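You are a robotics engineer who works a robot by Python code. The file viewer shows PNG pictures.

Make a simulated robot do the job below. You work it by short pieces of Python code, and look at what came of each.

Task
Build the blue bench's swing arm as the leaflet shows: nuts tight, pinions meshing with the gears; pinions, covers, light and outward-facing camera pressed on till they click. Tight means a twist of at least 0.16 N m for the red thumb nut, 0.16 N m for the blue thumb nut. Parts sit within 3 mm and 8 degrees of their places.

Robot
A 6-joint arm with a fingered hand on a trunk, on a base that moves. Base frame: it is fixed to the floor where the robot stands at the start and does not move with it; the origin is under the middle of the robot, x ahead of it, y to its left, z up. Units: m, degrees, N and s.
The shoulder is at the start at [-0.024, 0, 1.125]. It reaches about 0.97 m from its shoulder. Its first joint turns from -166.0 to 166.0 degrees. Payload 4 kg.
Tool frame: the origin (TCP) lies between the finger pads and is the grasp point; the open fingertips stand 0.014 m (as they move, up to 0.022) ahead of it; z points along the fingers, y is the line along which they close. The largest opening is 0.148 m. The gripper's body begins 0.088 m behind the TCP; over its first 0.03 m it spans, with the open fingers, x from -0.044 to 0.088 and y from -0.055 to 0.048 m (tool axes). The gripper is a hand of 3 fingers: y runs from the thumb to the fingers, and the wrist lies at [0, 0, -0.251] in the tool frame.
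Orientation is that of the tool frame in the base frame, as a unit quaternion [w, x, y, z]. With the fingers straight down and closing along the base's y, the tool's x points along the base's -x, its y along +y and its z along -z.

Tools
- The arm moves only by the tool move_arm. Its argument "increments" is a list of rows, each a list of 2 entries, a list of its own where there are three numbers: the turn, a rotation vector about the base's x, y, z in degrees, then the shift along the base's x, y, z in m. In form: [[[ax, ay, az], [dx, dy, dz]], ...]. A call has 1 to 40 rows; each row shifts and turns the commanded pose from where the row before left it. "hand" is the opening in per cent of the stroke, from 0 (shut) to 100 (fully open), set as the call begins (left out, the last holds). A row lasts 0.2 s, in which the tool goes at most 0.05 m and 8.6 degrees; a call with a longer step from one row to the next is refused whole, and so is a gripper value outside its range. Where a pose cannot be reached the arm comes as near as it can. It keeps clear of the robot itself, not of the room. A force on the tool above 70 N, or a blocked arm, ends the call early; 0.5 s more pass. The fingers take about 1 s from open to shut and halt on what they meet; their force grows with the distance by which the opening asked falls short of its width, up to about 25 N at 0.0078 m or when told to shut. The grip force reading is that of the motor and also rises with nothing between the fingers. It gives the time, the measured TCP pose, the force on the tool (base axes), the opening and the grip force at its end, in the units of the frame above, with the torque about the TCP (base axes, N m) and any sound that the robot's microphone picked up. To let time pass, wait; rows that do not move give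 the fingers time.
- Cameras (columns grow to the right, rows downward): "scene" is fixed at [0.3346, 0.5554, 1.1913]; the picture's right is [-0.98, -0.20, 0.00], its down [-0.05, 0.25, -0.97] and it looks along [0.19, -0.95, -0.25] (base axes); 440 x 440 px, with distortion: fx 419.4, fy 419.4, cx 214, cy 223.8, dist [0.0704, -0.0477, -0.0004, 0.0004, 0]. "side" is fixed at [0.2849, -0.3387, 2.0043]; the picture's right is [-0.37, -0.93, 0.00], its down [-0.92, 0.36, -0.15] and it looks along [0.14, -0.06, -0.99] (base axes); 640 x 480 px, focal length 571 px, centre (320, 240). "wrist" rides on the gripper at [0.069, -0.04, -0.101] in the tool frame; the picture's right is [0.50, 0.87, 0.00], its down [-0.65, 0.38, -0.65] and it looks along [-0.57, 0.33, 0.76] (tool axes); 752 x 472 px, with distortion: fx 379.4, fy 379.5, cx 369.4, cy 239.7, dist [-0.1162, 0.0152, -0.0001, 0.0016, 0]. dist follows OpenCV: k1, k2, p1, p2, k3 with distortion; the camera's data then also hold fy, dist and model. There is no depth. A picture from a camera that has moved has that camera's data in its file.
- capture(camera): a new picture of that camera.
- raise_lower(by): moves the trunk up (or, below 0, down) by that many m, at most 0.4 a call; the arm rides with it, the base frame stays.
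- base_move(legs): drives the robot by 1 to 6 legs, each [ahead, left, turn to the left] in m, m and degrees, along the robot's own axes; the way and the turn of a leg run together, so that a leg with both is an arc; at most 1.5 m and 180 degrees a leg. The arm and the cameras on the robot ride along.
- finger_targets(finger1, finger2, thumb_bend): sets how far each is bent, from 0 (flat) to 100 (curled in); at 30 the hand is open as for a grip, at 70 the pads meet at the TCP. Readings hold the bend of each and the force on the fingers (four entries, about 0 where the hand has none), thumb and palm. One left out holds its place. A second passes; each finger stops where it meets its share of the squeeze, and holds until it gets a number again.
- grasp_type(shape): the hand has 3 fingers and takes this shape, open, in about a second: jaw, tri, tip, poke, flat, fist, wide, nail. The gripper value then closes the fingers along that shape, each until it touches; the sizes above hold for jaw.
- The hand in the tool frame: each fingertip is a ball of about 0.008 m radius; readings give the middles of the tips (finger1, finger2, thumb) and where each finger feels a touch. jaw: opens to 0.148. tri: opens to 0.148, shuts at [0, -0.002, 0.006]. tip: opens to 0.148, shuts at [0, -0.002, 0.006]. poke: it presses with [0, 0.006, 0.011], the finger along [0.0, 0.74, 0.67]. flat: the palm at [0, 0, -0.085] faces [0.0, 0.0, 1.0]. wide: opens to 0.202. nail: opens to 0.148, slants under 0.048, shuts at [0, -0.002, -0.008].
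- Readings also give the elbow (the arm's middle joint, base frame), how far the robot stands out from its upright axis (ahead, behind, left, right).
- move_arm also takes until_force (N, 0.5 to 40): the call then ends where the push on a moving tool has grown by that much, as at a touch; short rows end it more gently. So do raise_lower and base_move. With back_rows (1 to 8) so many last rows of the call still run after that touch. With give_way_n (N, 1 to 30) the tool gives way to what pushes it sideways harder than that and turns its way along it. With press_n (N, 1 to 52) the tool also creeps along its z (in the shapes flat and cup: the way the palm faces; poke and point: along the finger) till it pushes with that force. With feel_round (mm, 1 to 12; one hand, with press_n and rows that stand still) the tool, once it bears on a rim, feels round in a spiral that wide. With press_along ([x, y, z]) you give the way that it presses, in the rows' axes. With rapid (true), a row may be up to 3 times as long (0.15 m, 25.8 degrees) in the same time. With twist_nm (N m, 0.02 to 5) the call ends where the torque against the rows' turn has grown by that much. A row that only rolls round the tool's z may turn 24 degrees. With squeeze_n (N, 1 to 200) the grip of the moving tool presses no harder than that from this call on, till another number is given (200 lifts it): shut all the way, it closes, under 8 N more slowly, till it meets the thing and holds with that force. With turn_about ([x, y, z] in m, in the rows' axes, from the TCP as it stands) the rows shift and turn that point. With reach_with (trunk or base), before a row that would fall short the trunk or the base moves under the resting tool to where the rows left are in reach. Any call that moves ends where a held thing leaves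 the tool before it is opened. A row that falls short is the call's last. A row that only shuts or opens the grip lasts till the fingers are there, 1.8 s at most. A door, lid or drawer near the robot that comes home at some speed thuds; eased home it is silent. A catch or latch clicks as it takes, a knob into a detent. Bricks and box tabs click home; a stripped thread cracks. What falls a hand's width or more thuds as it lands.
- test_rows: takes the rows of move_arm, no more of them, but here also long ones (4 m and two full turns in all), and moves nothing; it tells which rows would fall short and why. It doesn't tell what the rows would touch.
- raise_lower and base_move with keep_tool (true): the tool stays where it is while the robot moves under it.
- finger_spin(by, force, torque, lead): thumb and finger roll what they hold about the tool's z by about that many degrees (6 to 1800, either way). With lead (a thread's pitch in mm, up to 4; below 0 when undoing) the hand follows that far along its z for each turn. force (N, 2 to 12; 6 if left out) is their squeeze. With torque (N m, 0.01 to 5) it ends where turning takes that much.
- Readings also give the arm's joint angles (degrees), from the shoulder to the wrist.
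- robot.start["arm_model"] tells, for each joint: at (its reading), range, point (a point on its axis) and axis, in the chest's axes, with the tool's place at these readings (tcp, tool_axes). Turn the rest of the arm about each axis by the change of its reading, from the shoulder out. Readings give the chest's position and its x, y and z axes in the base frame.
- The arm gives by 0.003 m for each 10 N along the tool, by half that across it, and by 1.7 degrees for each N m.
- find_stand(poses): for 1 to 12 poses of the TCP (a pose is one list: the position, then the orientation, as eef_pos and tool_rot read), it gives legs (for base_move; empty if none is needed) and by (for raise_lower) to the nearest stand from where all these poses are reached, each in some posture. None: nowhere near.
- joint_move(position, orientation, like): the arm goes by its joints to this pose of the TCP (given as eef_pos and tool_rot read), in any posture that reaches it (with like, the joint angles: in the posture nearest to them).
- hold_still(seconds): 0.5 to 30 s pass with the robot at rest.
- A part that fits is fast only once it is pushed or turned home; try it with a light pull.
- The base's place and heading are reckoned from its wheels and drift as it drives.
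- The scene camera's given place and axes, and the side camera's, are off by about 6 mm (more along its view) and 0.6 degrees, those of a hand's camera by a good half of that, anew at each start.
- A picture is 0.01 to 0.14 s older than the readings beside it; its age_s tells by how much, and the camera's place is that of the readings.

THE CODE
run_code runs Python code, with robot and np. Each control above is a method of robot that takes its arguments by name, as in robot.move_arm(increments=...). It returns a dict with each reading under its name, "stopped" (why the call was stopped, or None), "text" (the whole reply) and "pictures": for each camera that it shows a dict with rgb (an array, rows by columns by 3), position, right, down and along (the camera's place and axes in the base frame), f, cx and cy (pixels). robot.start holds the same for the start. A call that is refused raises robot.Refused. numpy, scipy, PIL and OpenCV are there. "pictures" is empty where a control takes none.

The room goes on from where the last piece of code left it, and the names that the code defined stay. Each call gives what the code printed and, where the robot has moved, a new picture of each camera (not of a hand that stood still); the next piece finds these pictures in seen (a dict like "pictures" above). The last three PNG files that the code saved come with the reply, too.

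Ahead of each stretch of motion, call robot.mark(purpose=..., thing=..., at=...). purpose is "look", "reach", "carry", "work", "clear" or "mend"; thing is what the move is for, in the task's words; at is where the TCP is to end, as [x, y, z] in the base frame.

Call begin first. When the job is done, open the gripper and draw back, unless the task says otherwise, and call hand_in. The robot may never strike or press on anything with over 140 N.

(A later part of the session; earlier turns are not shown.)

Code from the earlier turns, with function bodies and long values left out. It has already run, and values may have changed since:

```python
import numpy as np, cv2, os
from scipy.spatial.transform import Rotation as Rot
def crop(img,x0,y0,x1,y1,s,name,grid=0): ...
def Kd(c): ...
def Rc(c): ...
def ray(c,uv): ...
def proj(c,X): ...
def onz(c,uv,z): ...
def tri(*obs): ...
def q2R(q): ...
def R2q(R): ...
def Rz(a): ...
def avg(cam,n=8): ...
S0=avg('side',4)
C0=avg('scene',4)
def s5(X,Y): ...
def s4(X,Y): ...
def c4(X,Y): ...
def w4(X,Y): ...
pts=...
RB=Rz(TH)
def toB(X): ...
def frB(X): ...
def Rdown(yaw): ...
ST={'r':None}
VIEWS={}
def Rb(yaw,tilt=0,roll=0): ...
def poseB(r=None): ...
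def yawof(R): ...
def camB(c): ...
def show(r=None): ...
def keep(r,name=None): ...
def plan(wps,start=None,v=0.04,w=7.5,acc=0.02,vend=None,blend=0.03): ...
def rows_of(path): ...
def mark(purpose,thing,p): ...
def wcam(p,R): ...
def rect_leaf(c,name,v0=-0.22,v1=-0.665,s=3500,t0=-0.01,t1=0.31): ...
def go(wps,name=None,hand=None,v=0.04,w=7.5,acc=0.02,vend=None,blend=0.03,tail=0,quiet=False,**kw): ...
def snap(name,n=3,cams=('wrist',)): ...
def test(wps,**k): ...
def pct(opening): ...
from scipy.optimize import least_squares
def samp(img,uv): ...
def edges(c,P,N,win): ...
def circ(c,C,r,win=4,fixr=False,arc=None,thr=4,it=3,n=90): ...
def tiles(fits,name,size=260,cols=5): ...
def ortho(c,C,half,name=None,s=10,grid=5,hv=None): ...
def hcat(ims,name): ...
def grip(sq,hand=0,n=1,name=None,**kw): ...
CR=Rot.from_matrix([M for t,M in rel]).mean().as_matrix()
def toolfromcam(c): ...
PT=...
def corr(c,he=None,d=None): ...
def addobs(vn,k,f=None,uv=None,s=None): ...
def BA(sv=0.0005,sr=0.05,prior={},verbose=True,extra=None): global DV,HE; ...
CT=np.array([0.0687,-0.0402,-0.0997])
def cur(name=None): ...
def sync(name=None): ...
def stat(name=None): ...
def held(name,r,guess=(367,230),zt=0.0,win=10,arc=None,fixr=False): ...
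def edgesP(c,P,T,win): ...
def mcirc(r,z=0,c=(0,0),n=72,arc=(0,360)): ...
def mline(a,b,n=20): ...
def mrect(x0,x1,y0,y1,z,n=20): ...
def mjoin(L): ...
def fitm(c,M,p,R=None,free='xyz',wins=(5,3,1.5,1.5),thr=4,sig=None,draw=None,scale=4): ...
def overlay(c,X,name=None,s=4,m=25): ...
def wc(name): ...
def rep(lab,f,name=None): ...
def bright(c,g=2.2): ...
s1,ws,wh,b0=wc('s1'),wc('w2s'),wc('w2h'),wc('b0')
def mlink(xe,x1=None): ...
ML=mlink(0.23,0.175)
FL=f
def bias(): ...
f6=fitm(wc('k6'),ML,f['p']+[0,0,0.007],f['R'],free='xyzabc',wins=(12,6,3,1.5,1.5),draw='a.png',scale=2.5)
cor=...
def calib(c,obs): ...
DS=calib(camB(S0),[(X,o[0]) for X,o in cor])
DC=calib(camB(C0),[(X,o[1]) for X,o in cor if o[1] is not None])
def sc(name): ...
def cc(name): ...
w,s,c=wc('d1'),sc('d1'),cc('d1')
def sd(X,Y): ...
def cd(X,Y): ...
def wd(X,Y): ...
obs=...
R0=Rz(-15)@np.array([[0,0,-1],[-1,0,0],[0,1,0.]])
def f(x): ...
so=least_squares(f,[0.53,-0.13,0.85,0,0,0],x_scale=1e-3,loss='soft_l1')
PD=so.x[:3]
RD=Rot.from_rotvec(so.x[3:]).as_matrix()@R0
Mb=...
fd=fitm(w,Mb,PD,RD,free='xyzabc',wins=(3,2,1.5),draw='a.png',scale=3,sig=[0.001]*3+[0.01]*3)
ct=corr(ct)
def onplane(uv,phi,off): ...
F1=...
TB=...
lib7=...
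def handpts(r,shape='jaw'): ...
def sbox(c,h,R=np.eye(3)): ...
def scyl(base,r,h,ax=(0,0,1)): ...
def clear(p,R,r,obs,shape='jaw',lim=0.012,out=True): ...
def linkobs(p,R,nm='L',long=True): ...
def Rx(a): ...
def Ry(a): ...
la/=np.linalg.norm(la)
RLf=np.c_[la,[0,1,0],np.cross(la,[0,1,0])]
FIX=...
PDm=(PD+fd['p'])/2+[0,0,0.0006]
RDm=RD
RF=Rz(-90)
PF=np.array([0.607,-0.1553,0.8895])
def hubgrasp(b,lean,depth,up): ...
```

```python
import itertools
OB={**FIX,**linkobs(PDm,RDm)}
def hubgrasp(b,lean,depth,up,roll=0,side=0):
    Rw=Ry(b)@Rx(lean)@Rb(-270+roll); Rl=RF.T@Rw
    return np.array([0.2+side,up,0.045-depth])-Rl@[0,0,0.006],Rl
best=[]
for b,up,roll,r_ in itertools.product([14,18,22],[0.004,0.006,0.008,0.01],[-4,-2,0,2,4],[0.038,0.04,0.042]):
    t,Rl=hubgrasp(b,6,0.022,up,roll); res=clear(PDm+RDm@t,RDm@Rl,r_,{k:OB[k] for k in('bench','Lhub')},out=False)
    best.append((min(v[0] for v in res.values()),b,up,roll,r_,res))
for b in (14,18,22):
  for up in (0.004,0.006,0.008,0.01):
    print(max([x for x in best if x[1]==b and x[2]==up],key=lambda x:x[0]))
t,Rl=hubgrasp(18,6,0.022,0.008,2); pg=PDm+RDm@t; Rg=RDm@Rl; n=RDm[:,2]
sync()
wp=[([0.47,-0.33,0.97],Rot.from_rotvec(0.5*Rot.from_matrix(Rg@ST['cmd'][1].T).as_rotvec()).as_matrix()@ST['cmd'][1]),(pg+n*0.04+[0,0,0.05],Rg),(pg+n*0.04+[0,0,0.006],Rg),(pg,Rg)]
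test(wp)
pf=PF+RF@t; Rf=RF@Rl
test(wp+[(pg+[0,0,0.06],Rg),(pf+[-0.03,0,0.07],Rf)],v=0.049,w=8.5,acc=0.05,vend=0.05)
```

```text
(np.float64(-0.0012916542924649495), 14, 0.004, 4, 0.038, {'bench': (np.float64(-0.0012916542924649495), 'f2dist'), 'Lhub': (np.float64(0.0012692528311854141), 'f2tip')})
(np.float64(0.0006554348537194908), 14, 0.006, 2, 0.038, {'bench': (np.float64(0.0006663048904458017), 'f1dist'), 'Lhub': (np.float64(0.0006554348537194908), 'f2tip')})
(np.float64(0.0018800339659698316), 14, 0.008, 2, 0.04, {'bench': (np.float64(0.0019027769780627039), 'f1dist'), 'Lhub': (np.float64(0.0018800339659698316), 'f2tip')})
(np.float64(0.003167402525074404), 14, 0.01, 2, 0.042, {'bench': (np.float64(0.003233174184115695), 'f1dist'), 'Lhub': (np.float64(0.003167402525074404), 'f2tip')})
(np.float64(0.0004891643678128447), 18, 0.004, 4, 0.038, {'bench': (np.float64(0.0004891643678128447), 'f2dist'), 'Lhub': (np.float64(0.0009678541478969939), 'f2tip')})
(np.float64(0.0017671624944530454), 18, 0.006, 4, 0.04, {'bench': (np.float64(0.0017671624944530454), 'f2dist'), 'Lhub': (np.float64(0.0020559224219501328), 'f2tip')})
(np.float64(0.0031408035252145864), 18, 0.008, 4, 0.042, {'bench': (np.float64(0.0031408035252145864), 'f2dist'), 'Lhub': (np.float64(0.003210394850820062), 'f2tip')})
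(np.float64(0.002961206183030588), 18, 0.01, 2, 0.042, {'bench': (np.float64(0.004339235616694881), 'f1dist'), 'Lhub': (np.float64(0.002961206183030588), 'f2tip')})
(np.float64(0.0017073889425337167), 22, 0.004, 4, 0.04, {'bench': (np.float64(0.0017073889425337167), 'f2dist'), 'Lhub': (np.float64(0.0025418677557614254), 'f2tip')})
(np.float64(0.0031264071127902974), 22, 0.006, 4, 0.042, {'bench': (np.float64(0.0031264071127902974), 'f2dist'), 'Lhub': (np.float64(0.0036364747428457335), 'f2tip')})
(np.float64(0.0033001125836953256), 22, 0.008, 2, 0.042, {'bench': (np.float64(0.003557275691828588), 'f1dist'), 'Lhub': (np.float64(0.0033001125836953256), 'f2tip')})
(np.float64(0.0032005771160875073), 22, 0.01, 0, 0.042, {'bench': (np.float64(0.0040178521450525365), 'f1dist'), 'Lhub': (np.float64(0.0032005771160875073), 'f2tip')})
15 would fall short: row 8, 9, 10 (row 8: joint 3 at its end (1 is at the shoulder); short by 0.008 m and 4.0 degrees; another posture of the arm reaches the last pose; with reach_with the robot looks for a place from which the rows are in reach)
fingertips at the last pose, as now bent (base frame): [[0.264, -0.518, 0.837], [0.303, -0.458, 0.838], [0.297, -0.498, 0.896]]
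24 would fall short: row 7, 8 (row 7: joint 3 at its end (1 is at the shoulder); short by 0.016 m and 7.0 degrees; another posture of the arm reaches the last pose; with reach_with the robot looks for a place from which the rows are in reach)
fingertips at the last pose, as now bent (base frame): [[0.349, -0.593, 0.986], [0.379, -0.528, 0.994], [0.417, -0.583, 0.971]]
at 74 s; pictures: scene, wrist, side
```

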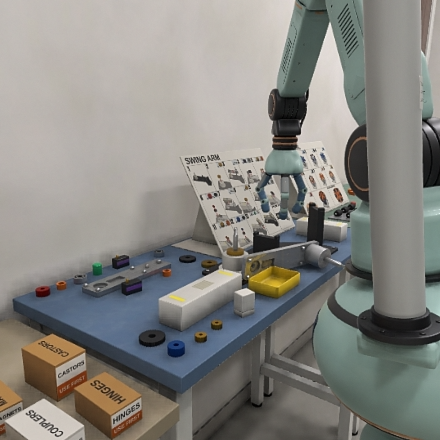

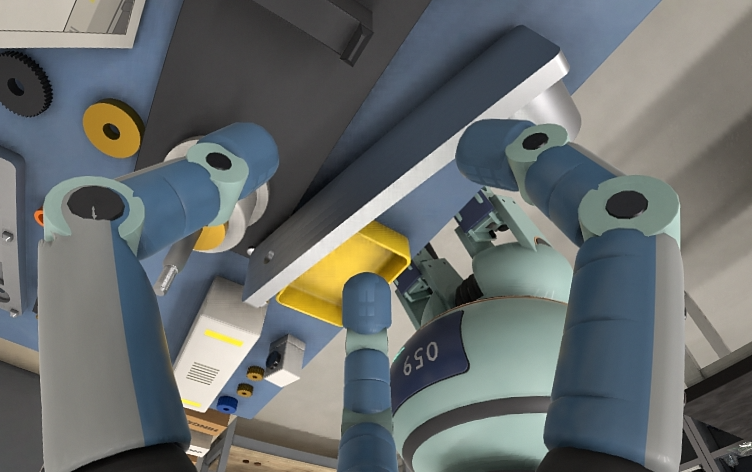

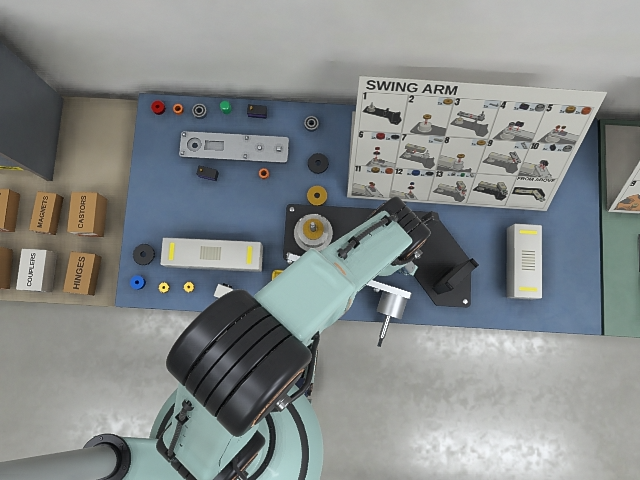

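```python
lib8=r'''
AM=robot.start['arm_model']
def fk(q,pts=False):
    "tool pose in bench axes"
    p=np.array(AM['tcp']);R=np.array(AM['tool_axes']).T; W=np.array(AM['point'][5]); E=np.array(AM['point'][3])
    for j in range(6,-1,-1):
        if j==2: continue
        a=np.array(AM['axis'][j]);M=Rot.from_rotvec(a/np.linalg.norm(a)*np.radians(q[j]-AM['at'][j])).as_matrix();o=np.array(AM['point'][j])
        p=o+M@(p-o);R=M@R
        if j<5: W=o+M@(W-o)
        if j<3: E=o+M@(E-o)
    A=np.array(ST['r']['chest axes']).T; c=np.array(ST['r']['chest position'])
    if pts: return toB(c+A@E),toB(c+A@W)
    return toB(c+A@p),RB.T@A@R
def ik(p,R,q0):
    ix=[0,1,3,4,5,6]
    def f(x):
        q=np.zeros(7);q[ix]=x;a,b=fk(q);u,s,vt=np.linalg.svd(b);return np.r_[a-p,0.2*Rot.from_matrix(u@vt@R.T).as_rotvec()]
    s=least_squares(f,np.array(q0,float)[ix]);q=np.zeros(7);q[ix]=s.x;return q
def joints(wps,every=2,**k):
    q=ST['r']['joint angles']; path=plan(wps,ST['cmd'],**k)
    for i,(p,R) in enumerate(path):
        q=ik(p,R,q)
        if i%every==0 or i==len(path)-1: print(i,p.round(3),q.round(0),[x.round(2) for x in fk(q,True)])
'''
open('lib8.py','w').write(lib8); exec(lib8)
print(fk(ST['r']['joint angles'])[0],cur()[0])
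joints(wp+[(pg+[0,0,0.06],Rg),(pf+[-0.03,0,0.07],Rf)],every=1)
```

```text
[ 0.5511 -0.2797  0.9644] [ 0.5513 -0.2798  0.9646]
0 [ 0.551 -0.28   0.965] [ 39.  13.   0. 123.   8.  38. 132.] [array([ 0.37, -0.11,  1.46]), array([ 0.55, -0.28,  1.22])]
1 [ 0.545 -0.283  0.965] [ 41.  12.   0. 125.  12.  35. 127.] [array([ 0.37, -0.11,  1.47]), array([ 0.53, -0.28,  1.22])]
2 [ 0.532 -0.292  0.966] [ 46.  10.   0. 130.  24.  30. 113.] [array([ 0.35, -0.11,  1.47]), array([ 0.49, -0.29,  1.21])]
3 [ 0.516 -0.302  0.967] [ 53.   8.   0. 135.  42.  28.  90.] [array([ 0.34, -0.11,  1.48]), array([ 0.45, -0.3 ,  1.21])]
4 [ 0.5   -0.311  0.968] [ 60.   8.   0. 139.  62.  30.  66.] [array([ 0.33, -0.12,  1.48]), array([ 0.4 , -0.31,  1.2 ])]
5 [ 0.485 -0.321  0.969] [ 67.  10.   0. 142.  76.  35.  47.] [array([ 0.32, -0.13,  1.48]), array([ 0.36, -0.31,  1.18])]
6 [ 0.47  -0.328  0.967] [ 74.  13.   0. 144.  85.  43.  32.] [array([ 0.31, -0.16,  1.47]), array([ 0.32, -0.32,  1.16])]
7 [ 0.46  -0.327  0.957] [ 80.  19.   0. 147.  93.  51.  18.] [array([ 0.3 , -0.19,  1.46]), array([ 0.28, -0.31,  1.13])]
8 [ 0.451 -0.324  0.944] [ 85.  27.   0. 148.  97.  59.   6.] [array([ 0.29, -0.24,  1.44]), array([ 0.25, -0.31,  1.1 ])]
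9 [ 0.442 -0.321  0.932] [ 89.  36.   0. 148.  98.  68.  -3.] [array([ 0.27, -0.29,  1.4 ]), array([ 0.23, -0.3 ,  1.06])]
10 [ 0.433 -0.318  0.92 ] [ 93.  45.   0. 147.  96.  75. -11.] [array([ 0.25, -0.33,  1.36]), array([ 0.2 , -0.29,  1.02])]
11 [ 0.425 -0.315  0.905] [ 96.  55.   0. 144.  94.  82. -17.] [array([ 0.22, -0.36,  1.31]), array([ 0.19, -0.29,  0.97])]
12 [ 0.425 -0.315  0.872] [ 95.  62.   0. 141.  95.  84. -20.] [array([ 0.22, -0.38,  1.27]), array([ 0.18, -0.28,  0.94])]
13 [ 0.451 -0.321  0.86 ] [ 89.  63.   0. 139. 101.  86. -20.] [array([ 0.26, -0.39,  1.26]), array([ 0.21, -0.29,  0.93])]
14 [ 0.462 -0.324  0.886] [ 87.  58.   0. 142. 102.  86. -17.] [array([ 0.27, -0.37,  1.29]), array([ 0.22, -0.29,  0.95])]
15 [ 0.465 -0.325  0.915] [ 87.  51.   0. 144. 102.  84. -13.] [array([ 0.27, -0.35,  1.33]), array([ 0.23, -0.3 ,  0.99])]
16 [ 0.474 -0.327  0.924] [ 84.  42.   0. 146. 104.  76.  -6.] [array([ 0.29, -0.32,  1.37]), array([ 0.25, -0.3 ,  1.03])]
17 [ 0.483 -0.33   0.929] [ 81.  35.   0. 146. 105.  67.   1.] [array([ 0.31, -0.28,  1.4 ]), array([ 0.27, -0.31,  1.06])]
18 [ 0.493 -0.332  0.935] [ 76.  28.   0. 145. 103.  57.  11.] [array([ 0.32, -0.24,  1.43]), array([ 0.3 , -0.32,  1.09])]
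19 [ 0.503 -0.335  0.94 ] [ 72.  22.   0. 142.  98.  48.  22.] [array([ 0.33, -0.21,  1.45]), array([ 0.33, -0.33,  1.12])]
20 [ 0.513 -0.337  0.946] [ 67.  19.   0. 139.  89.  40.  36.] [array([ 0.34, -0.18,  1.46]), array([ 0.36, -0.33,  1.15])]
21 [ 0.522 -0.34   0.952] [ 63.  16.   0. 135.  75.  34.  54.] [array([ 0.34, -0.16,  1.46]), array([ 0.4 , -0.34,  1.17])]
22 [ 0.532 -0.342  0.957] [ 59.  16.   0. 129.  56.  32.  76.] [array([ 0.35, -0.15,  1.46]), array([ 0.43, -0.35,  1.19])]
23 [ 0.542 -0.344  0.963] [ 54.  16.   0. 124.  38.  34.  97.] [array([ 0.36, -0.15,  1.46]), array([ 0.47, -0.36,  1.2 ])]
24 [ 0.551 -0.347  0.968] [ 51.  18.   0. 117.  23.  40. 113.] [array([ 0.37, -0.15,  1.45]), array([ 0.51, -0.36,  1.22])]
25 [ 0.561 -0.349  0.974] [ 47.  20.   0. 110.  13.  47. 125.] [array([ 0.39, -0.16,  1.44]), array([ 0.56, -0.37,  1.22])]
26 [ 0.571 -0.352  0.979] [ 44.  24.   0. 103.   6.  56. 132.] [array([ 0.41, -0.17,  1.43]), array([ 0.6 , -0.37,  1.23])]
27 [ 0.579 -0.354  0.984] [ 42.  27.   0.  97.   1.  63. 137.] [array([ 0.43, -0.17,  1.42]), array([ 0.63, -0.38,  1.23])]
28 [ 0.584 -0.355  0.987] [ 41.  30.   0.  92.  -1.  68. 139.] [array([ 0.44, -0.18,  1.41]), array([ 0.65, -0.38,  1.23])]
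29 [ 0.587 -0.356  0.988] [ 40.  31.   0.  90.  -2.  71. 140.] [array([ 0.44, -0.18,  1.4 ]), array([ 0.66, -0.38,  1.23])]
at 74 s; pictures: none, as the robot has not moved
```

```python
def pathclear(wps,r,obs,shape='jaw',lim=0.015,**k):
    best={}
    for i,(p,R) in enumerate(plan(wps,ST['cmd'],v=0.008,w=2,acc=0.008,**k)):
        for kk,(d,l) in clear(p,R,r,obs,shape,out=False).items():
            if kk not in best or d<best[kk][0]: best[kk]=(d,l,p.round(3))
    for kk,(d,l,p) in sorted(best.items(),key=lambda t:t[1][0]):
        if d<lim: print('   path',kk,l,'%.1f'%(d*1000),p)
def mid(Ra,Rb_,t): return Rot.from_rotvec(t*Rot.from_matrix(Rb_@Ra.T).as_rotvec()).as_matrix()@Ra
tG,RlG=hubgrasp(19,6,0.022,0.007,4); pg=PDm+RDm@tG; Rg=RDm@RlG
pre=pg+n*0.036+[0,0,0.006]
R0_=ST['cmd'][1]
wp=[([0.475,-0.345,0.975],mid(R0_,Rg,0.45)),([0.435,-0.345,0.935],mid(R0_,Rg,0.85)),(pre+[0,-0.003,0.025],Rg),(pre,Rg)]
pathclear(wp,0.042,OB); test(wp)
joints(wp,every=1)
clear(pg,Rg,0.042,OB)
```

```text
path bench f2dist 9.7 [ 0.427 -0.316  0.861]
   path Lhub f1tip 11.9 [ 0.427 -0.316  0.865]
13 every row is in reach
fingertips at the last pose, as now bent (base frame): [[0.236, -0.497, 0.841], [0.274, -0.435, 0.841], [0.27, -0.475, 0.9]]
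0 [ 0.551 -0.28   0.965] [ 39.  13.   0. 123.   8.  38. 132.] [array([ 0.37, -0.11,  1.46]), array([ 0.55, -0.28,  1.22])]
1 [ 0.545 -0.285  0.965] [ 41.  12.   0. 125.  12.  35. 127.] [array([ 0.37, -0.11,  1.47]), array([ 0.53, -0.28,  1.22])]
2 [ 0.531 -0.297  0.967] [ 47.  10.   0. 129.  23.  31. 112.] [array([ 0.35, -0.11,  1.47]), array([ 0.49, -0.3 ,  1.22])]
3 [ 0.514 -0.312  0.97 ] [ 54.   9.   0. 134.  41.  29.  90.] [array([ 0.34, -0.11,  1.48]), array([ 0.44, -0.31,  1.21])]
4 [ 0.498 -0.326  0.972] [ 62.   9.   0. 137.  59.  31.  67.] [array([ 0.33, -0.12,  1.48]), array([ 0.4 , -0.32,  1.2 ])]
5 [ 0.481 -0.339  0.974] [ 69.  11.   0. 139.  73.  36.  48.] [array([ 0.32, -0.14,  1.48]), array([ 0.35, -0.33,  1.19])]
6 [ 0.469 -0.345  0.969] [ 76.  14.   0. 141.  83.  43.  32.] [array([ 0.31, -0.16,  1.47]), array([ 0.32, -0.33,  1.17])]
7 [ 0.459 -0.345  0.959] [ 81.  20.   0. 144.  91.  50.  19.] [array([ 0.3 , -0.2 ,  1.46]), array([ 0.28, -0.33,  1.14])]
8 [ 0.449 -0.345  0.949] [ 86.  27.   0. 145.  94.  59.   9.] [array([ 0.29, -0.24,  1.44]), array([ 0.25, -0.33,  1.1 ])]
9 [ 0.44  -0.344  0.939] [ 90.  35.   0. 145.  95.  67.   0.] [array([ 0.27, -0.28,  1.41]), array([ 0.23, -0.32,  1.07])]
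10 [ 0.432 -0.335  0.917] [ 93.  45.   0. 144.  96.  75. -10.] [array([ 0.25, -0.33,  1.36]), array([ 0.2 , -0.31,  1.02])]
11 [ 0.428 -0.321  0.891] [ 95.  56.   0. 143.  95.  81. -19.] [array([ 0.23, -0.37,  1.3 ]), array([ 0.19, -0.29,  0.97])]
12 [ 0.427 -0.317  0.871] [ 94.  61.   0. 141.  96.  83. -22.] [array([ 0.23, -0.38,  1.27]), array([ 0.19, -0.29,  0.94])]
13 [ 0.427 -0.316  0.861] [ 94.  63.   0. 140.  96.  83. -23.] [array([ 0.23, -0.39,  1.26]), array([ 0.19, -0.29,  0.93])]
   clr bench:f2dist 2.6 Lhub:f2tip 3.5
at 74 s; pictures: scene, wrist, side
```

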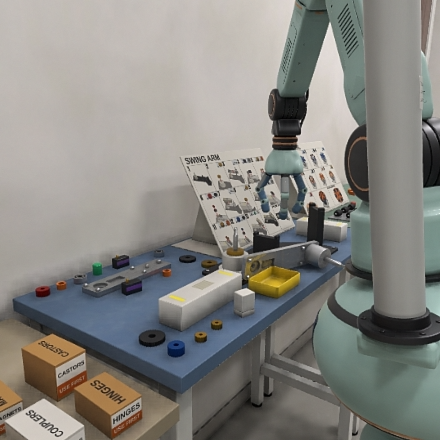

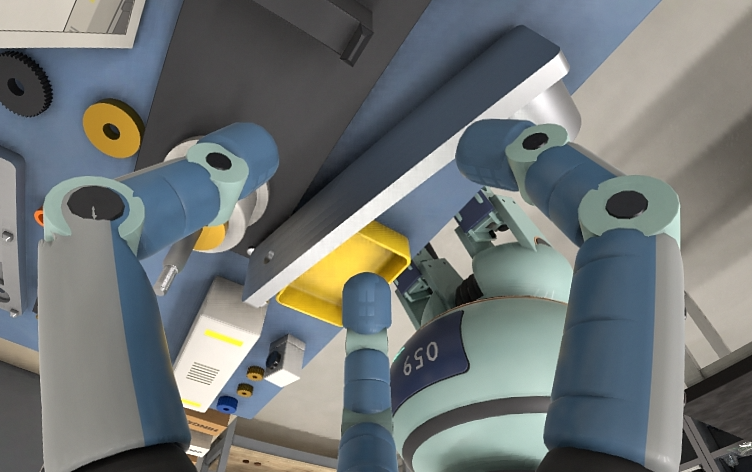

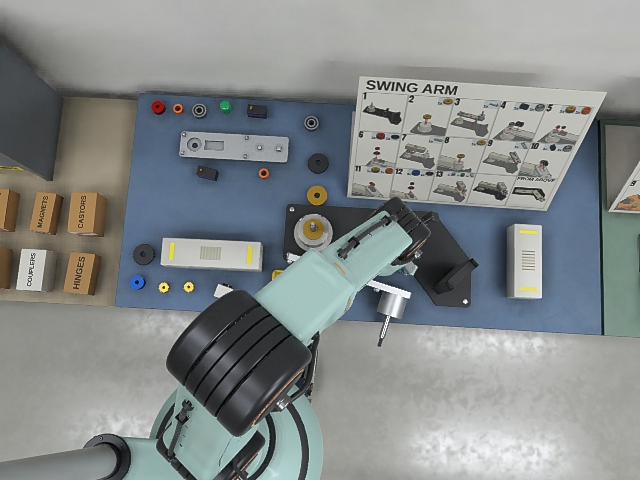

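```python
mark('mend','long link',pg)
r=go(wp,'h1',v=0.025,w=5.5,acc=0.01,vend=0.004); stat()
snap('h1',3,('wrist','scene','side'))
c=wc('h1')
MHub=mjoin([mcirc(0.0255,0.045,(0.2,0),n=90)])
overlay(c,np.vstack([MHub[0],ML[0],mcirc(0.006,0.045,(0.2,0))[0]])@RDm.T+PDm,'a.png',s=2.2)
crop(VIEWS['h1']['scene']['rgb'],260,190,400,310,8,'b.png')
```

```text
t 77.8 p [ 0.4277 -0.3133  0.8615] yaw 84.5 z [ 0.953 -0.117 -0.281] F [-0.7  0.3 -0.6] M [-0.02  0.   -0.03] open 0.068 gf 0.2 stop None
   ff [0.0, 0.0, 0.1, 0.0, 0.1, 0.1] tips [[0.0367, 0.0212, 0.0059], [-0.0358, 0.0205, 0.0062], [0.0, -0.0406, 0.0063]] q [94.3, 63.1, 0.0, 140.1, 95.9, 82.9, -22.8]
   > joints allow a turn about the tool's z of: [190.0, -150.0]
   read-cmd mm [0.3 2.3 0.4]
   cam-pose [ 0.4259 -0.3137  0.8608] yaw 84.54 z [ 0.9524 -0.1166 -0.2818]
at 78 s; pictures: scene, wrist, side, a.png, b.png
```

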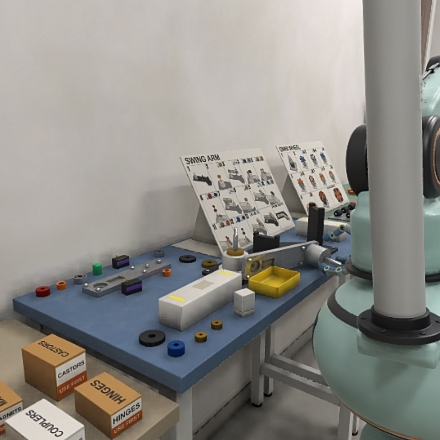

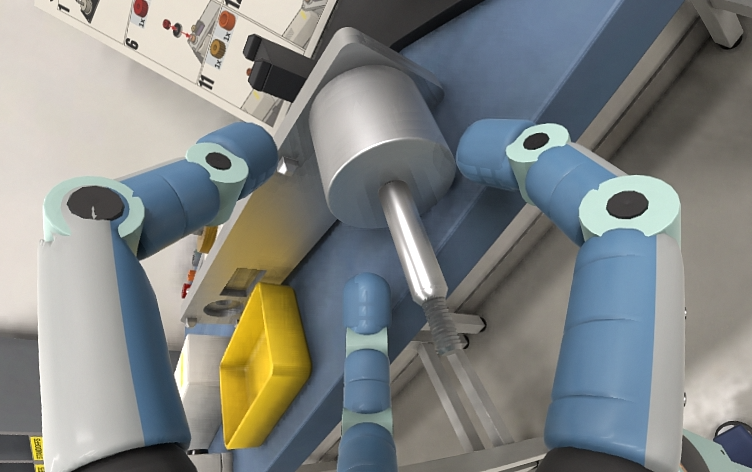

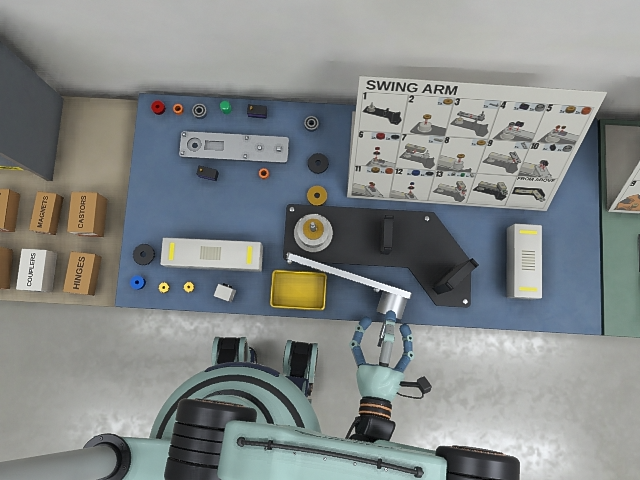

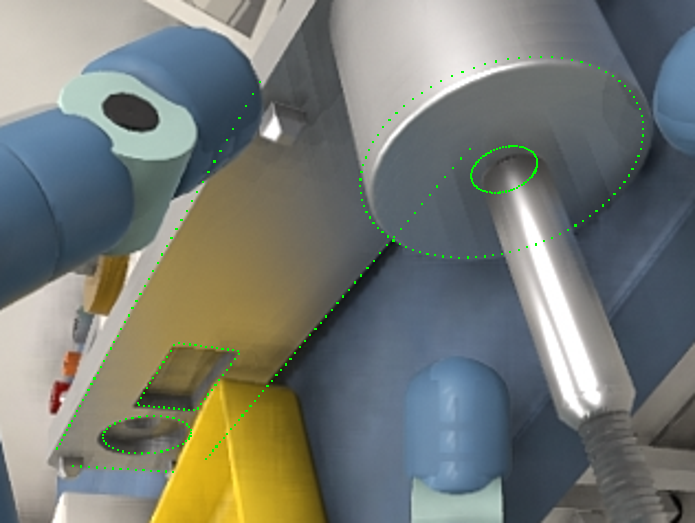

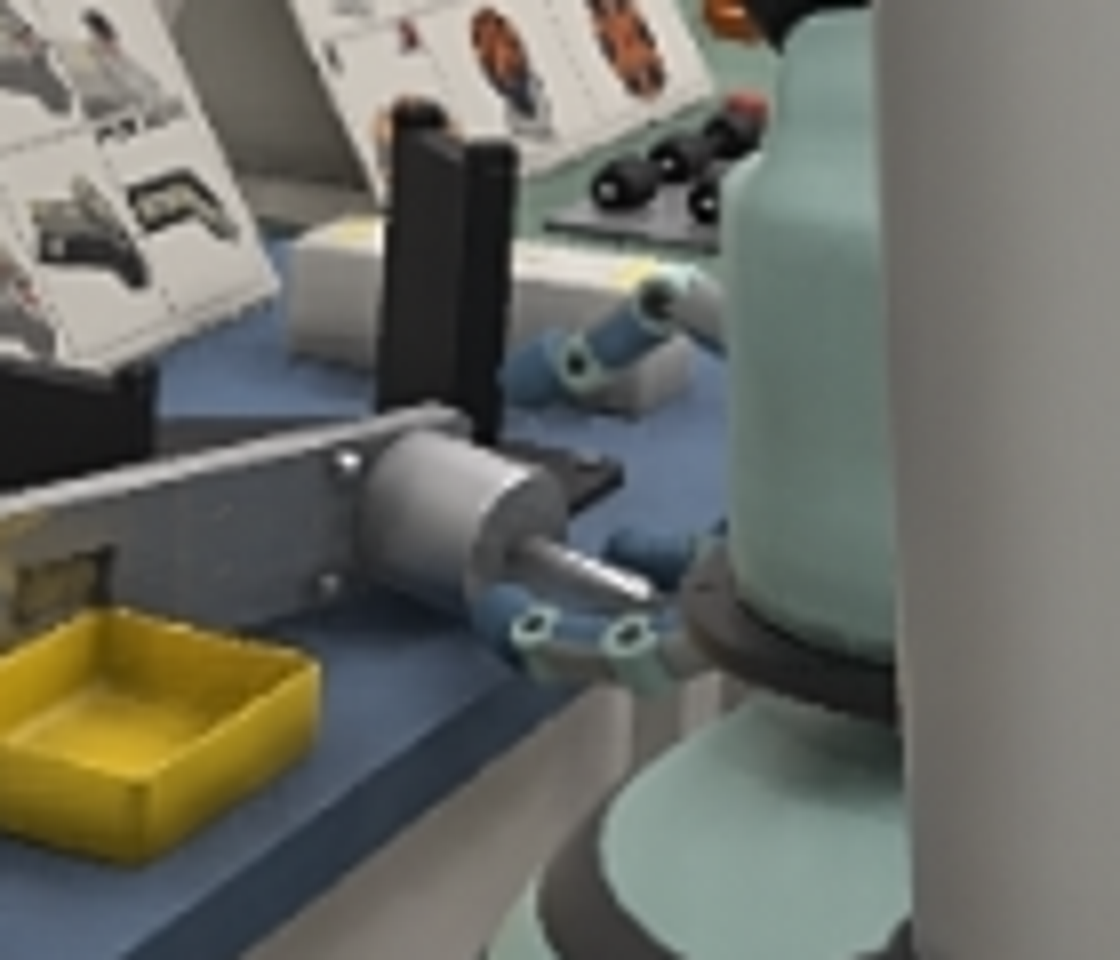

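```python
MA=mjoin([mcirc(0.0257,0.045,(0.2,0),n=90),mline((-0.024,0.028,0),(0.13,0.028,0),30),mline((0.09,-0.028,0),(0.15,-0.028,0),12),mcirc(0.0154,n=30),mrect(0.0218,0.0630,-0.0105,0.0105,0,8),mline((0.23,-0.021,0),(0.23,0.021,0),16),mline((0.23,-0.021,-0.012),(0.23,0.021,-0.012),16)])
fh=fitm(c,MA,PDm,RDm,free='xyzabc',wins=(5,3,2,1.5),draw='a.png',scale=2.5,sig=[0.003]*3+[0.02]*3); print(fh['p']+fh['R']@[0.2,0,0.045],PDm+RDm@[0.2,0,0.045],fh['R'],fh['q'],fh['rms'])
pg=fh['p']+fh['R']@tG; print(pg)
clear(pg,Rg,0.042,{**FIX,**linkobs(fh['p'],fh['R'])})
```

```text
[ 0.4468 -0.3194  0.8445] [ 0.447  -0.3196  0.847 ] [[-0.2373 -0.0816 -0.968 ]
 [-0.9705 -0.0241  0.24  ]
 [-0.0429  0.9964 -0.0735]] 0.7300884955752213 0.2743229927366321
[ 0.4617 -0.3242  0.8546]
   clr bench:f2dist 0.7 Lhub:f2tip 3.3
at 78 s; pictures: a.png
```

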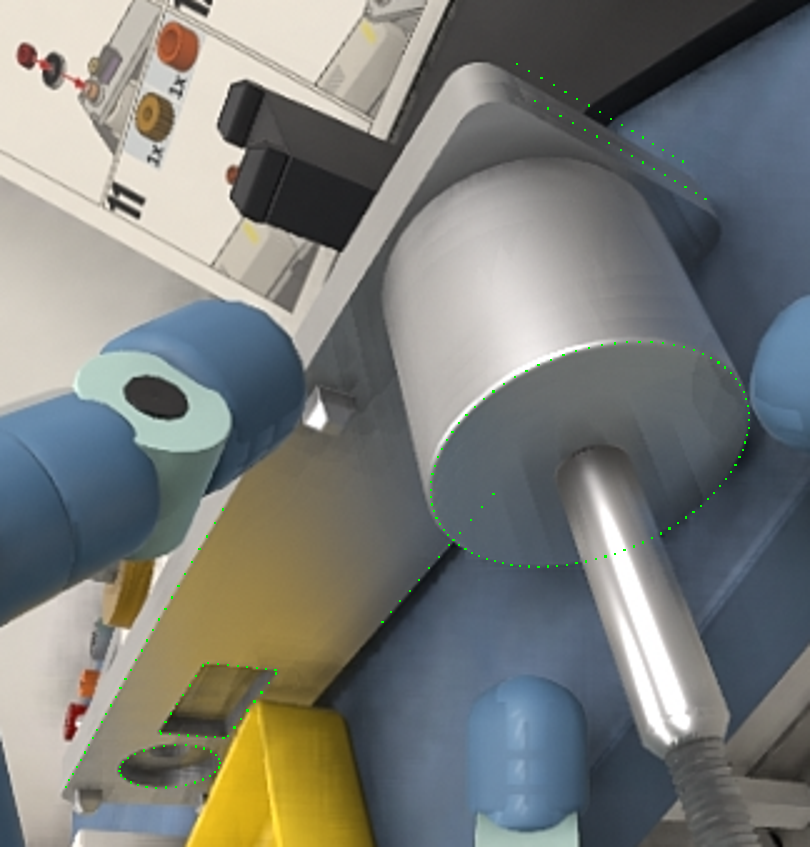

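```python
sync()
r=go([(pg+n*0.018+[0,0,0.002],Rg),(pg+[0,0,0.0005],Rg)],'h2',v=0.005,acc=0.004,vend=0.002,blend=0.005,until_force=4); stat()
if not r['stopped']:
    r=grip(200,n=6,name='h3'); stat()
    fh3=fitm(wc('h3'),MA,fh['p'],fh['R'],free='xyzabc',wins=(14,8,4,2,1.5),draw='a.png',scale=2,sig=[0.006]*3+[0.05]*3); print(fh3['p']+fh3['R']@[0.2,0,0.045],fh3['R'],fh3['q'],fh3['rms'])
```

```text
t 79.9 p [ 0.4622 -0.3225  0.8563] yaw 84.6 z [ 0.952 -0.118 -0.283] F [-1.2 -0.2  0.5] M [ 0.01 -0.02 -0.01] open 0.068 gf 0.0 stop None
   ff [0.0, 0.0, 0.0, 0.0, 0.0, 0.0] tips [[0.0367, 0.0212, 0.0059], [-0.0358, 0.0205, 0.0062], [0.0, -0.0406, 0.0063]] q [86.1, 62.7, 0.0, 138.9, 103.6, 85.7, -20.6]
   > joints allow a turn about the tool's z of: [190.0, -150.0]
   read-cmd mm [0.4 1.7 1.2]
   cam-pose [ 0.4635 -0.3238  0.8545] yaw 84.39 z [ 0.9513 -0.1203 -0.2839]
t 82.7 p [ 0.4623 -0.3223  0.8566] yaw 83.7 z [ 0.952 -0.123 -0.281] F [ 0.5 -0.3  2. ] M [-0.05 -0.1  -0.05] open 0.0455 gf 24.9 stop None
   ff [20.3, 20.3, 0.0, 0.0, 21.0, 0.1] tips [[0.0292, 0.0154, 0.0046], [-0.0315, 0.0178, 0.0058], [0.0005, -0.0241, 0.0053]] q [86.1, 62.8, 0.0, 138.9, 103.6, 86.0, -20.8]
   > mean force: [0.59, -0.08, 0.84]
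   > touch: [[0.0243, 0.0129, 0.0051], [-0.0266, 0.0155, 0.0041], [0.0014, -0.0204, 0.0074]]
   > joints allow a turn about the tool's z of: [190.0, -150.0]
   cam-pose [ 0.4631 -0.3233  0.8544] yaw 84.13 z [ 0.9519 -0.1235 -0.2805]
[ 0.4499 -0.317   0.8423] [[-0.2346 -0.0807 -0.9687]
 [-0.9709 -0.0299  0.2377]
 [-0.0482  0.9963 -0.0713]] 0.6106194690265486 0.30611638503893246
at 83 s; pictures: scene, wrist, side, a.png
```

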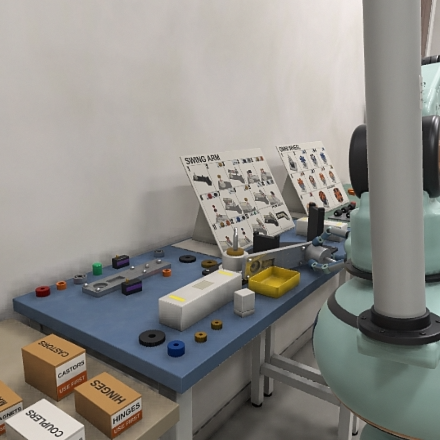

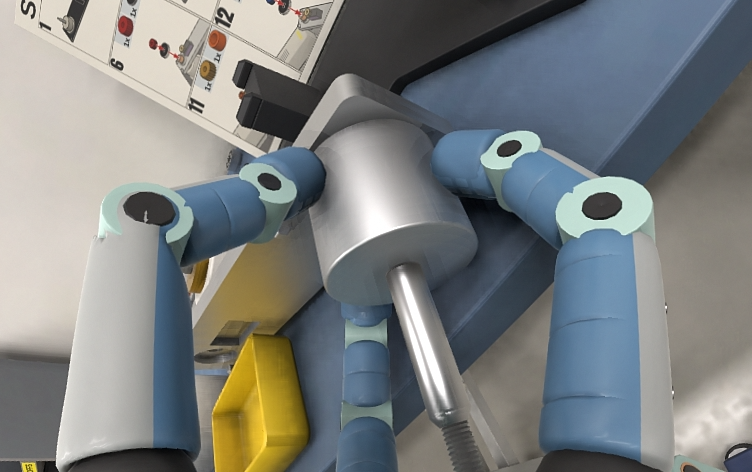

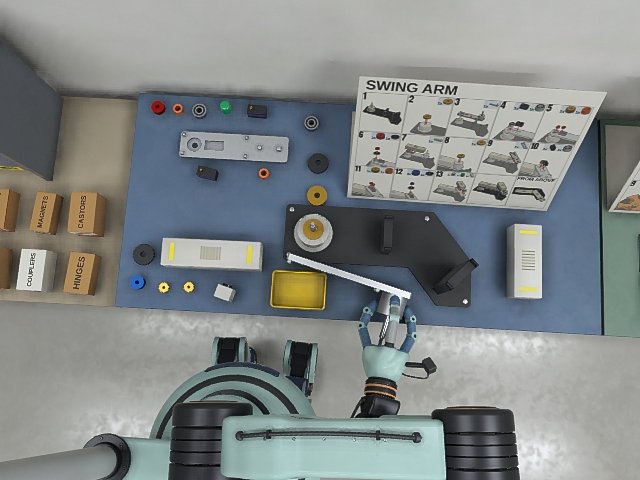

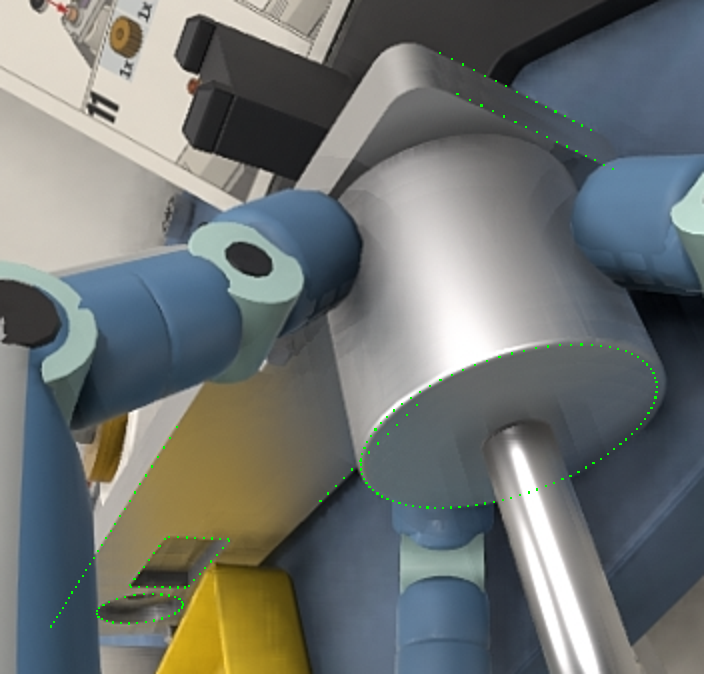

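```python
def fitpar(views,model,par0,psig,wins=(5,3,1.5,1.5),thr=4):
    "views: list of (cam,p,R); poses and model parameters together"
    x=np.r_[par0,np.zeros(6*len(views))]; k=len(par0)
    def pose(x,i): d=x[k+6*i:k+6*i+6]; return views[i][1]+d[:3],Rot.from_rotvec(d[3:]).as_matrix()@views[i][2]
    for win in wins:
        E=[]
        for i,v in enumerate(views):
            P,T=model(x[:k],i); p,R=pose(x,i); e,nn,g=edgesP(v[0],P@R.T+p,T@R.T,win); E.append((e,nn,g>thr))
        def f(x):
            out=[0.3*(x[:k]-par0)/psig,0.3*x[k:]/np.tile([.003]*3+[.02]*3,len(views))]
            for i,v in enumerate(views):
                P,T=model(x[:k],i); p,R=pose(x,i); e,nn,ok=E[i]; out.append(((proj(v[0],P[ok]@R.T+p)-e[ok])*nn[ok]).sum(1))
            return np.concatenate(out)
        for sc_ in (max(0.4,win/3),0.35): x=least_squares(f,x,loss='cauchy',f_scale=sc_,x_scale=1e-3).x
    return x[:k],[pose(x,i) for i in range(len(views))]
def model(a,i):
    hub=mcirc(a[0],a[1],(a[2],0),n=120)
    if i<2: return mjoin([ML,hub])
    return mjoin([hub,mline((-0.024,0.028,0),(0.13,0.028,0),30),mline((0.09,-0.028,0),(0.15,-0.028,0),12),mcirc(0.0154,n=30),mrect(0.0218,0.0630,-0.0105,0.0105,0,8),mline((a[3],-0.021,0),(a[3],0.021,0),16),mline((a[3],-0.021,-0.012),(a[3],0.021,-0.012),16),mcirc(0.026,0,(a[2],0),n=20,arc=(-10,100))])
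k2=fitm(wc('k2'),ML,FL['p'],FL['R'],free='xyzc')
par,poses_=fitpar([(wc('k2'),k2['p'],k2['R']),(wc('k6'),f6['p'],f6['R']),(wc('h1'),fh['p'],fh['R']),(wc('h3'),fh['p'],fh['R'])],model,np.array([0.0257,0.045,0.2,0.228]),np.array([0.001,0.003,0.002,0.002]),wins=(8,5,3,1.5,1.5))
print(par); print(poses_[2],poses_[3])
hcat([overlay(wc(nm),model(par,i)[0]@poses_[i][1].T+poses_[i][0],None,s=2) for i,nm in((2,'h1'),(3,'h3'))],'a.png')
overlay(wc('k6'),model(par,1)[0]@poses_[1][1].T+poses_[1][0],'b.png',s=2)
```

```text
[0.0257 0.0436 0.1994 0.2274]
(array([ 0.5368, -0.1374,  0.8568]), array([[-0.2442, -0.0884, -0.9657],
       [-0.9689, -0.0196,  0.2468],
       [-0.0408,  0.9959, -0.0808]])) (array([ 0.538 , -0.137 ,  0.8558]), array([[-0.2442, -0.0851, -0.966 ],
       [-0.9688, -0.0208,  0.2468],
       [-0.0411,  0.9962, -0.0774]]))
at 83 s; pictures: a.png, b.png
```

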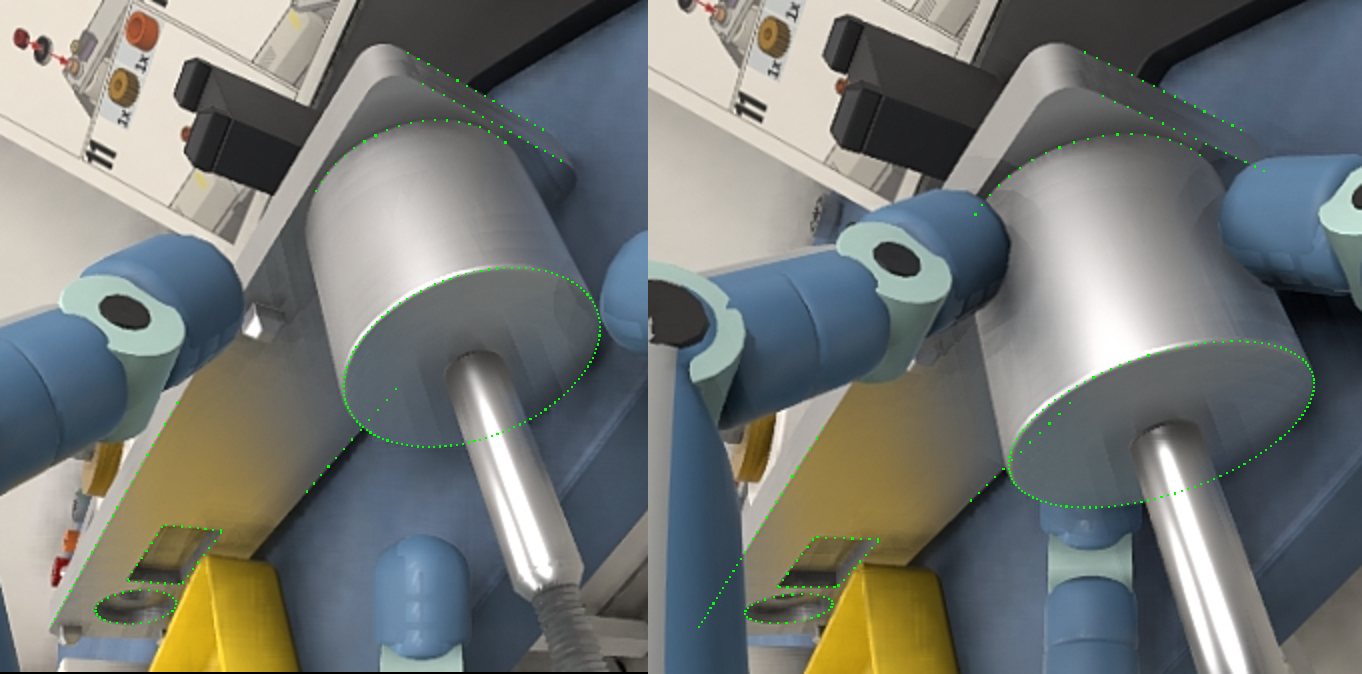

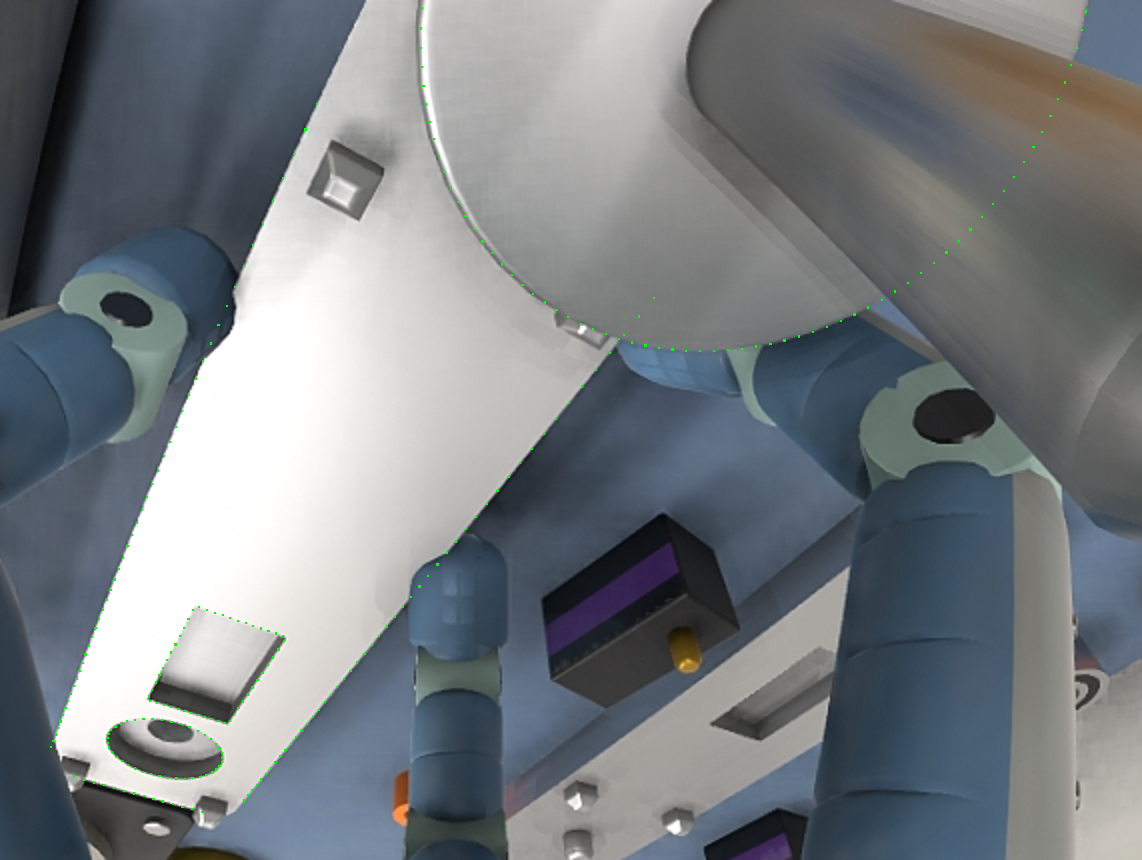

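```python
MA=mjoin([mcirc(0.0257,0.0436,(0.1994,0),n=90),mline((0.02,0.028,0),(0.11,0.028,0),25),mline((0.06,-0.028,0),(0.15,-0.028,0),18),mcirc(0.0154,n=30),mrect(0.0218,0.0630,-0.0105,0.0105,0,8),mline((0.2274,-0.021,0),(0.2274,0.021,0),16),mline((0.2274,-0.021,-0.012),(0.2274,0.021,-0.012),16),mcirc(0.026,0,(0.1994,0),n=20,arc=(-10,100))])
p,R=sync(); tL=R.T@(poses_[3][0]-p); RL=R.T@poses_[3][1]; tL0,RL0=tL.copy(),RL.copy()
def track(name,M=None,wins=(12,7,4,2,1.5),draw='a.png',sig=[0.004]*3+[0.06]*3,origin=(0.2,0,0.02)):
    "fit the held link, turning about the gripped point"
    global tL,RL
    p,R=cur(name); o=np.array(origin); M=M or MA; Rw=R@RL
    f=fitm(wc(name),(M[0]-o,M[1]),p+R@tL+Rw@o,Rw,free='xyzabc',wins=wins,draw=draw,scale=2,sig=sig)
    f['p']=f['p']-f['R']@o; t=R.T@(f['p']-p); Rl=R.T@f['R']
    print('   link hole',f['p'],'x',f['R'][:,0].round(3),'n',f['R'][:,2].round(3),'q %.2f rms %.2f'%(f['q'],f['rms']),'| moved in hand (link axes): mm',(RL0.T@(t+Rl@o-tL0-RL0@o)*1000).round(1),'deg',np.degrees(Rot.from_matrix(RL0.T@Rl).as_rotvec()).round(1))
    tL,RL=t,Rl; return f
mark('mend','long link',p+[0,0,0.03])
r=go([(p+[0,0,0.03],None)],'h4',v=0.005,acc=0.003,vend=0.003,tail=3); stat()
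f=track('h4')
```

```text
t 84.8 p [ 0.4634 -0.3252  0.8862] yaw 85.1 z [ 0.95  -0.126 -0.285] F [ 0.2 -0.1 -4.4] M [-0.17  0.09 -0.02] open 0.0444 gf 24.8 stop None
   ff [22.5, 21.6, 0.1, 0.1, 15.1, 0.0] tips [[0.0296, 0.0141, 0.0056], [-0.0296, 0.0188, 0.0053], [0.0005, -0.0217, 0.0036]] q [86.8, 57.1, 0.0, 142.0, 102.9, 84.8, -18.5]
   > mean force: [0.11, -0.28, -4.01]
   > touch: [[0.0254, 0.014, 0.0043], [-0.0257, 0.0179, 0.0048], [-0.0002, -0.0174, 0.0058]]
   > joints allow a turn about the tool's z of: [190.0, -150.0]
   read-cmd mm [ 0.4 -2.   1.8]
   cam-pose [ 0.4628 -0.3243  0.8836] yaw 84.89 z [ 0.9496 -0.1241 -0.2878]
   link hole [ 0.533  -0.1368  0.8831] x [-0.219 -0.974 -0.052] n [-0.976  0.218  0.028] q 0.50 rms 0.30 | moved in hand (link axes): mm [ 0.4 -2.  -0. ] deg [-5.7  1.5 -0.9]
at 85 s; pictures: scene, wrist, side, a.png
```

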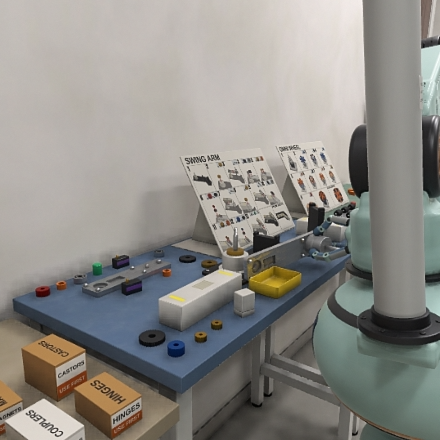

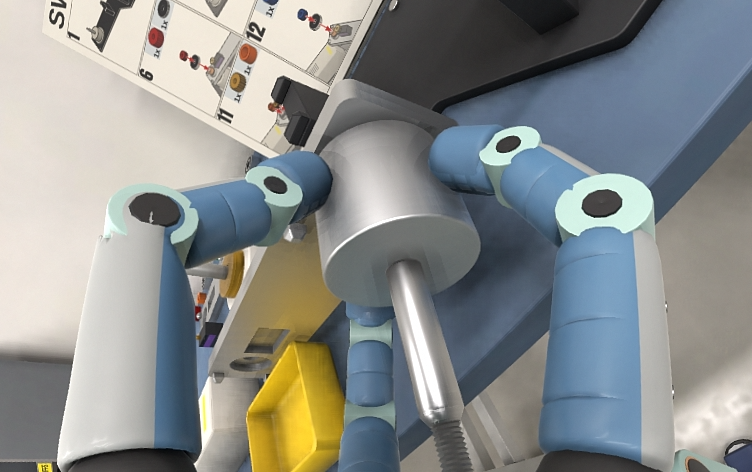

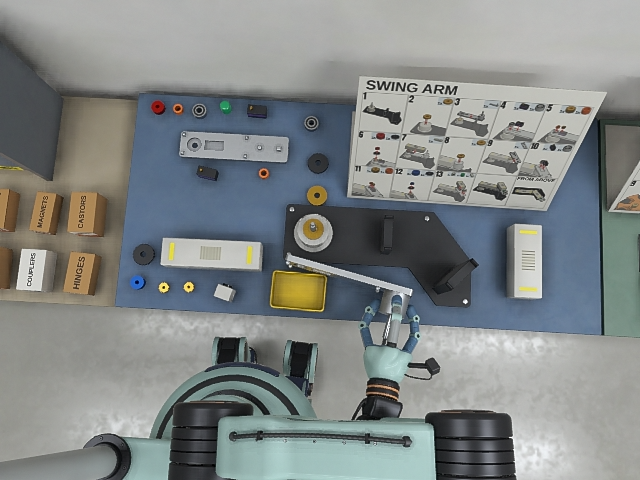

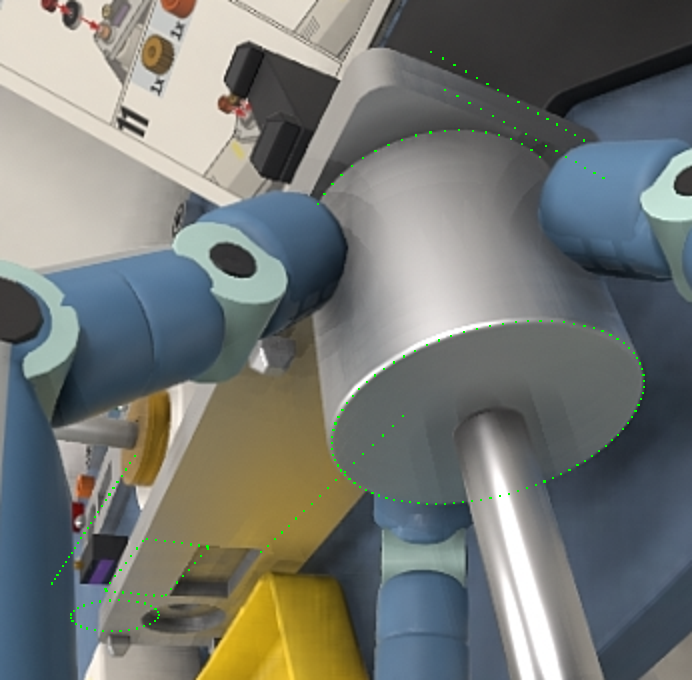

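```python
def track(name,M=None,draw='a.png',sig=[0.004]*3+[0.08]*3,origin=(0.2,0,0.02),az=(0,),ay=(0,),wins=(6,3,2,1.5)):
    global tL,RL
    p,R=cur(name); o=np.array(origin); M=M or MA; Rw=R@RL; best=None
    for a in az:
      for b in ay:
        f=fitm(wc(name),(M[0]-o,M[1]),p+R@tL+Rw@o,Rw@Rz(a)@Ry(b),free='xyzabc',wins=wins,sig=sig)
        if best is None or f['q']>best['q']: best=f
    f=best; f['p']=f['p']-f['R']@o; t=R.T@(f['p']-p); Rl=R.T@f['R']
    if draw: overlay(wc(name),M[0]@f['R'].T+f['p'],draw,s=2)
    print('   link hole',f['p'],'x',f['R'][:,0].round(3),'n',f['R'][:,2].round(3),'q %.2f rms %.2f'%(f['q'],f['rms']),'| moved in hand (link axes): mm',(RL0.T@(t+Rl@o-tL0-RL0@o)*1000).round(1),'deg',np.degrees(Rot.from_matrix(RL0.T@Rl).as_rotvec()).round(1))
    tL,RL=t,Rl; return f
f=track('h4',az=(3,5,7,9))
snap('h4f',2,('scene',)); crop(VIEWS['h4f']['scene']['rgb'],210,200,370,310,8,'b.png')
```

```text
link hole [ 0.5325 -0.137   0.8574] x [-0.217 -0.973  0.076] n [-0.975  0.219  0.03 ] q 0.89 rms 0.23 | moved in hand (link axes): mm [ 0.4 -2.  -0.1] deg [-5.7  1.7  6.4]
at 85 s; pictures: a.png, b.png
```

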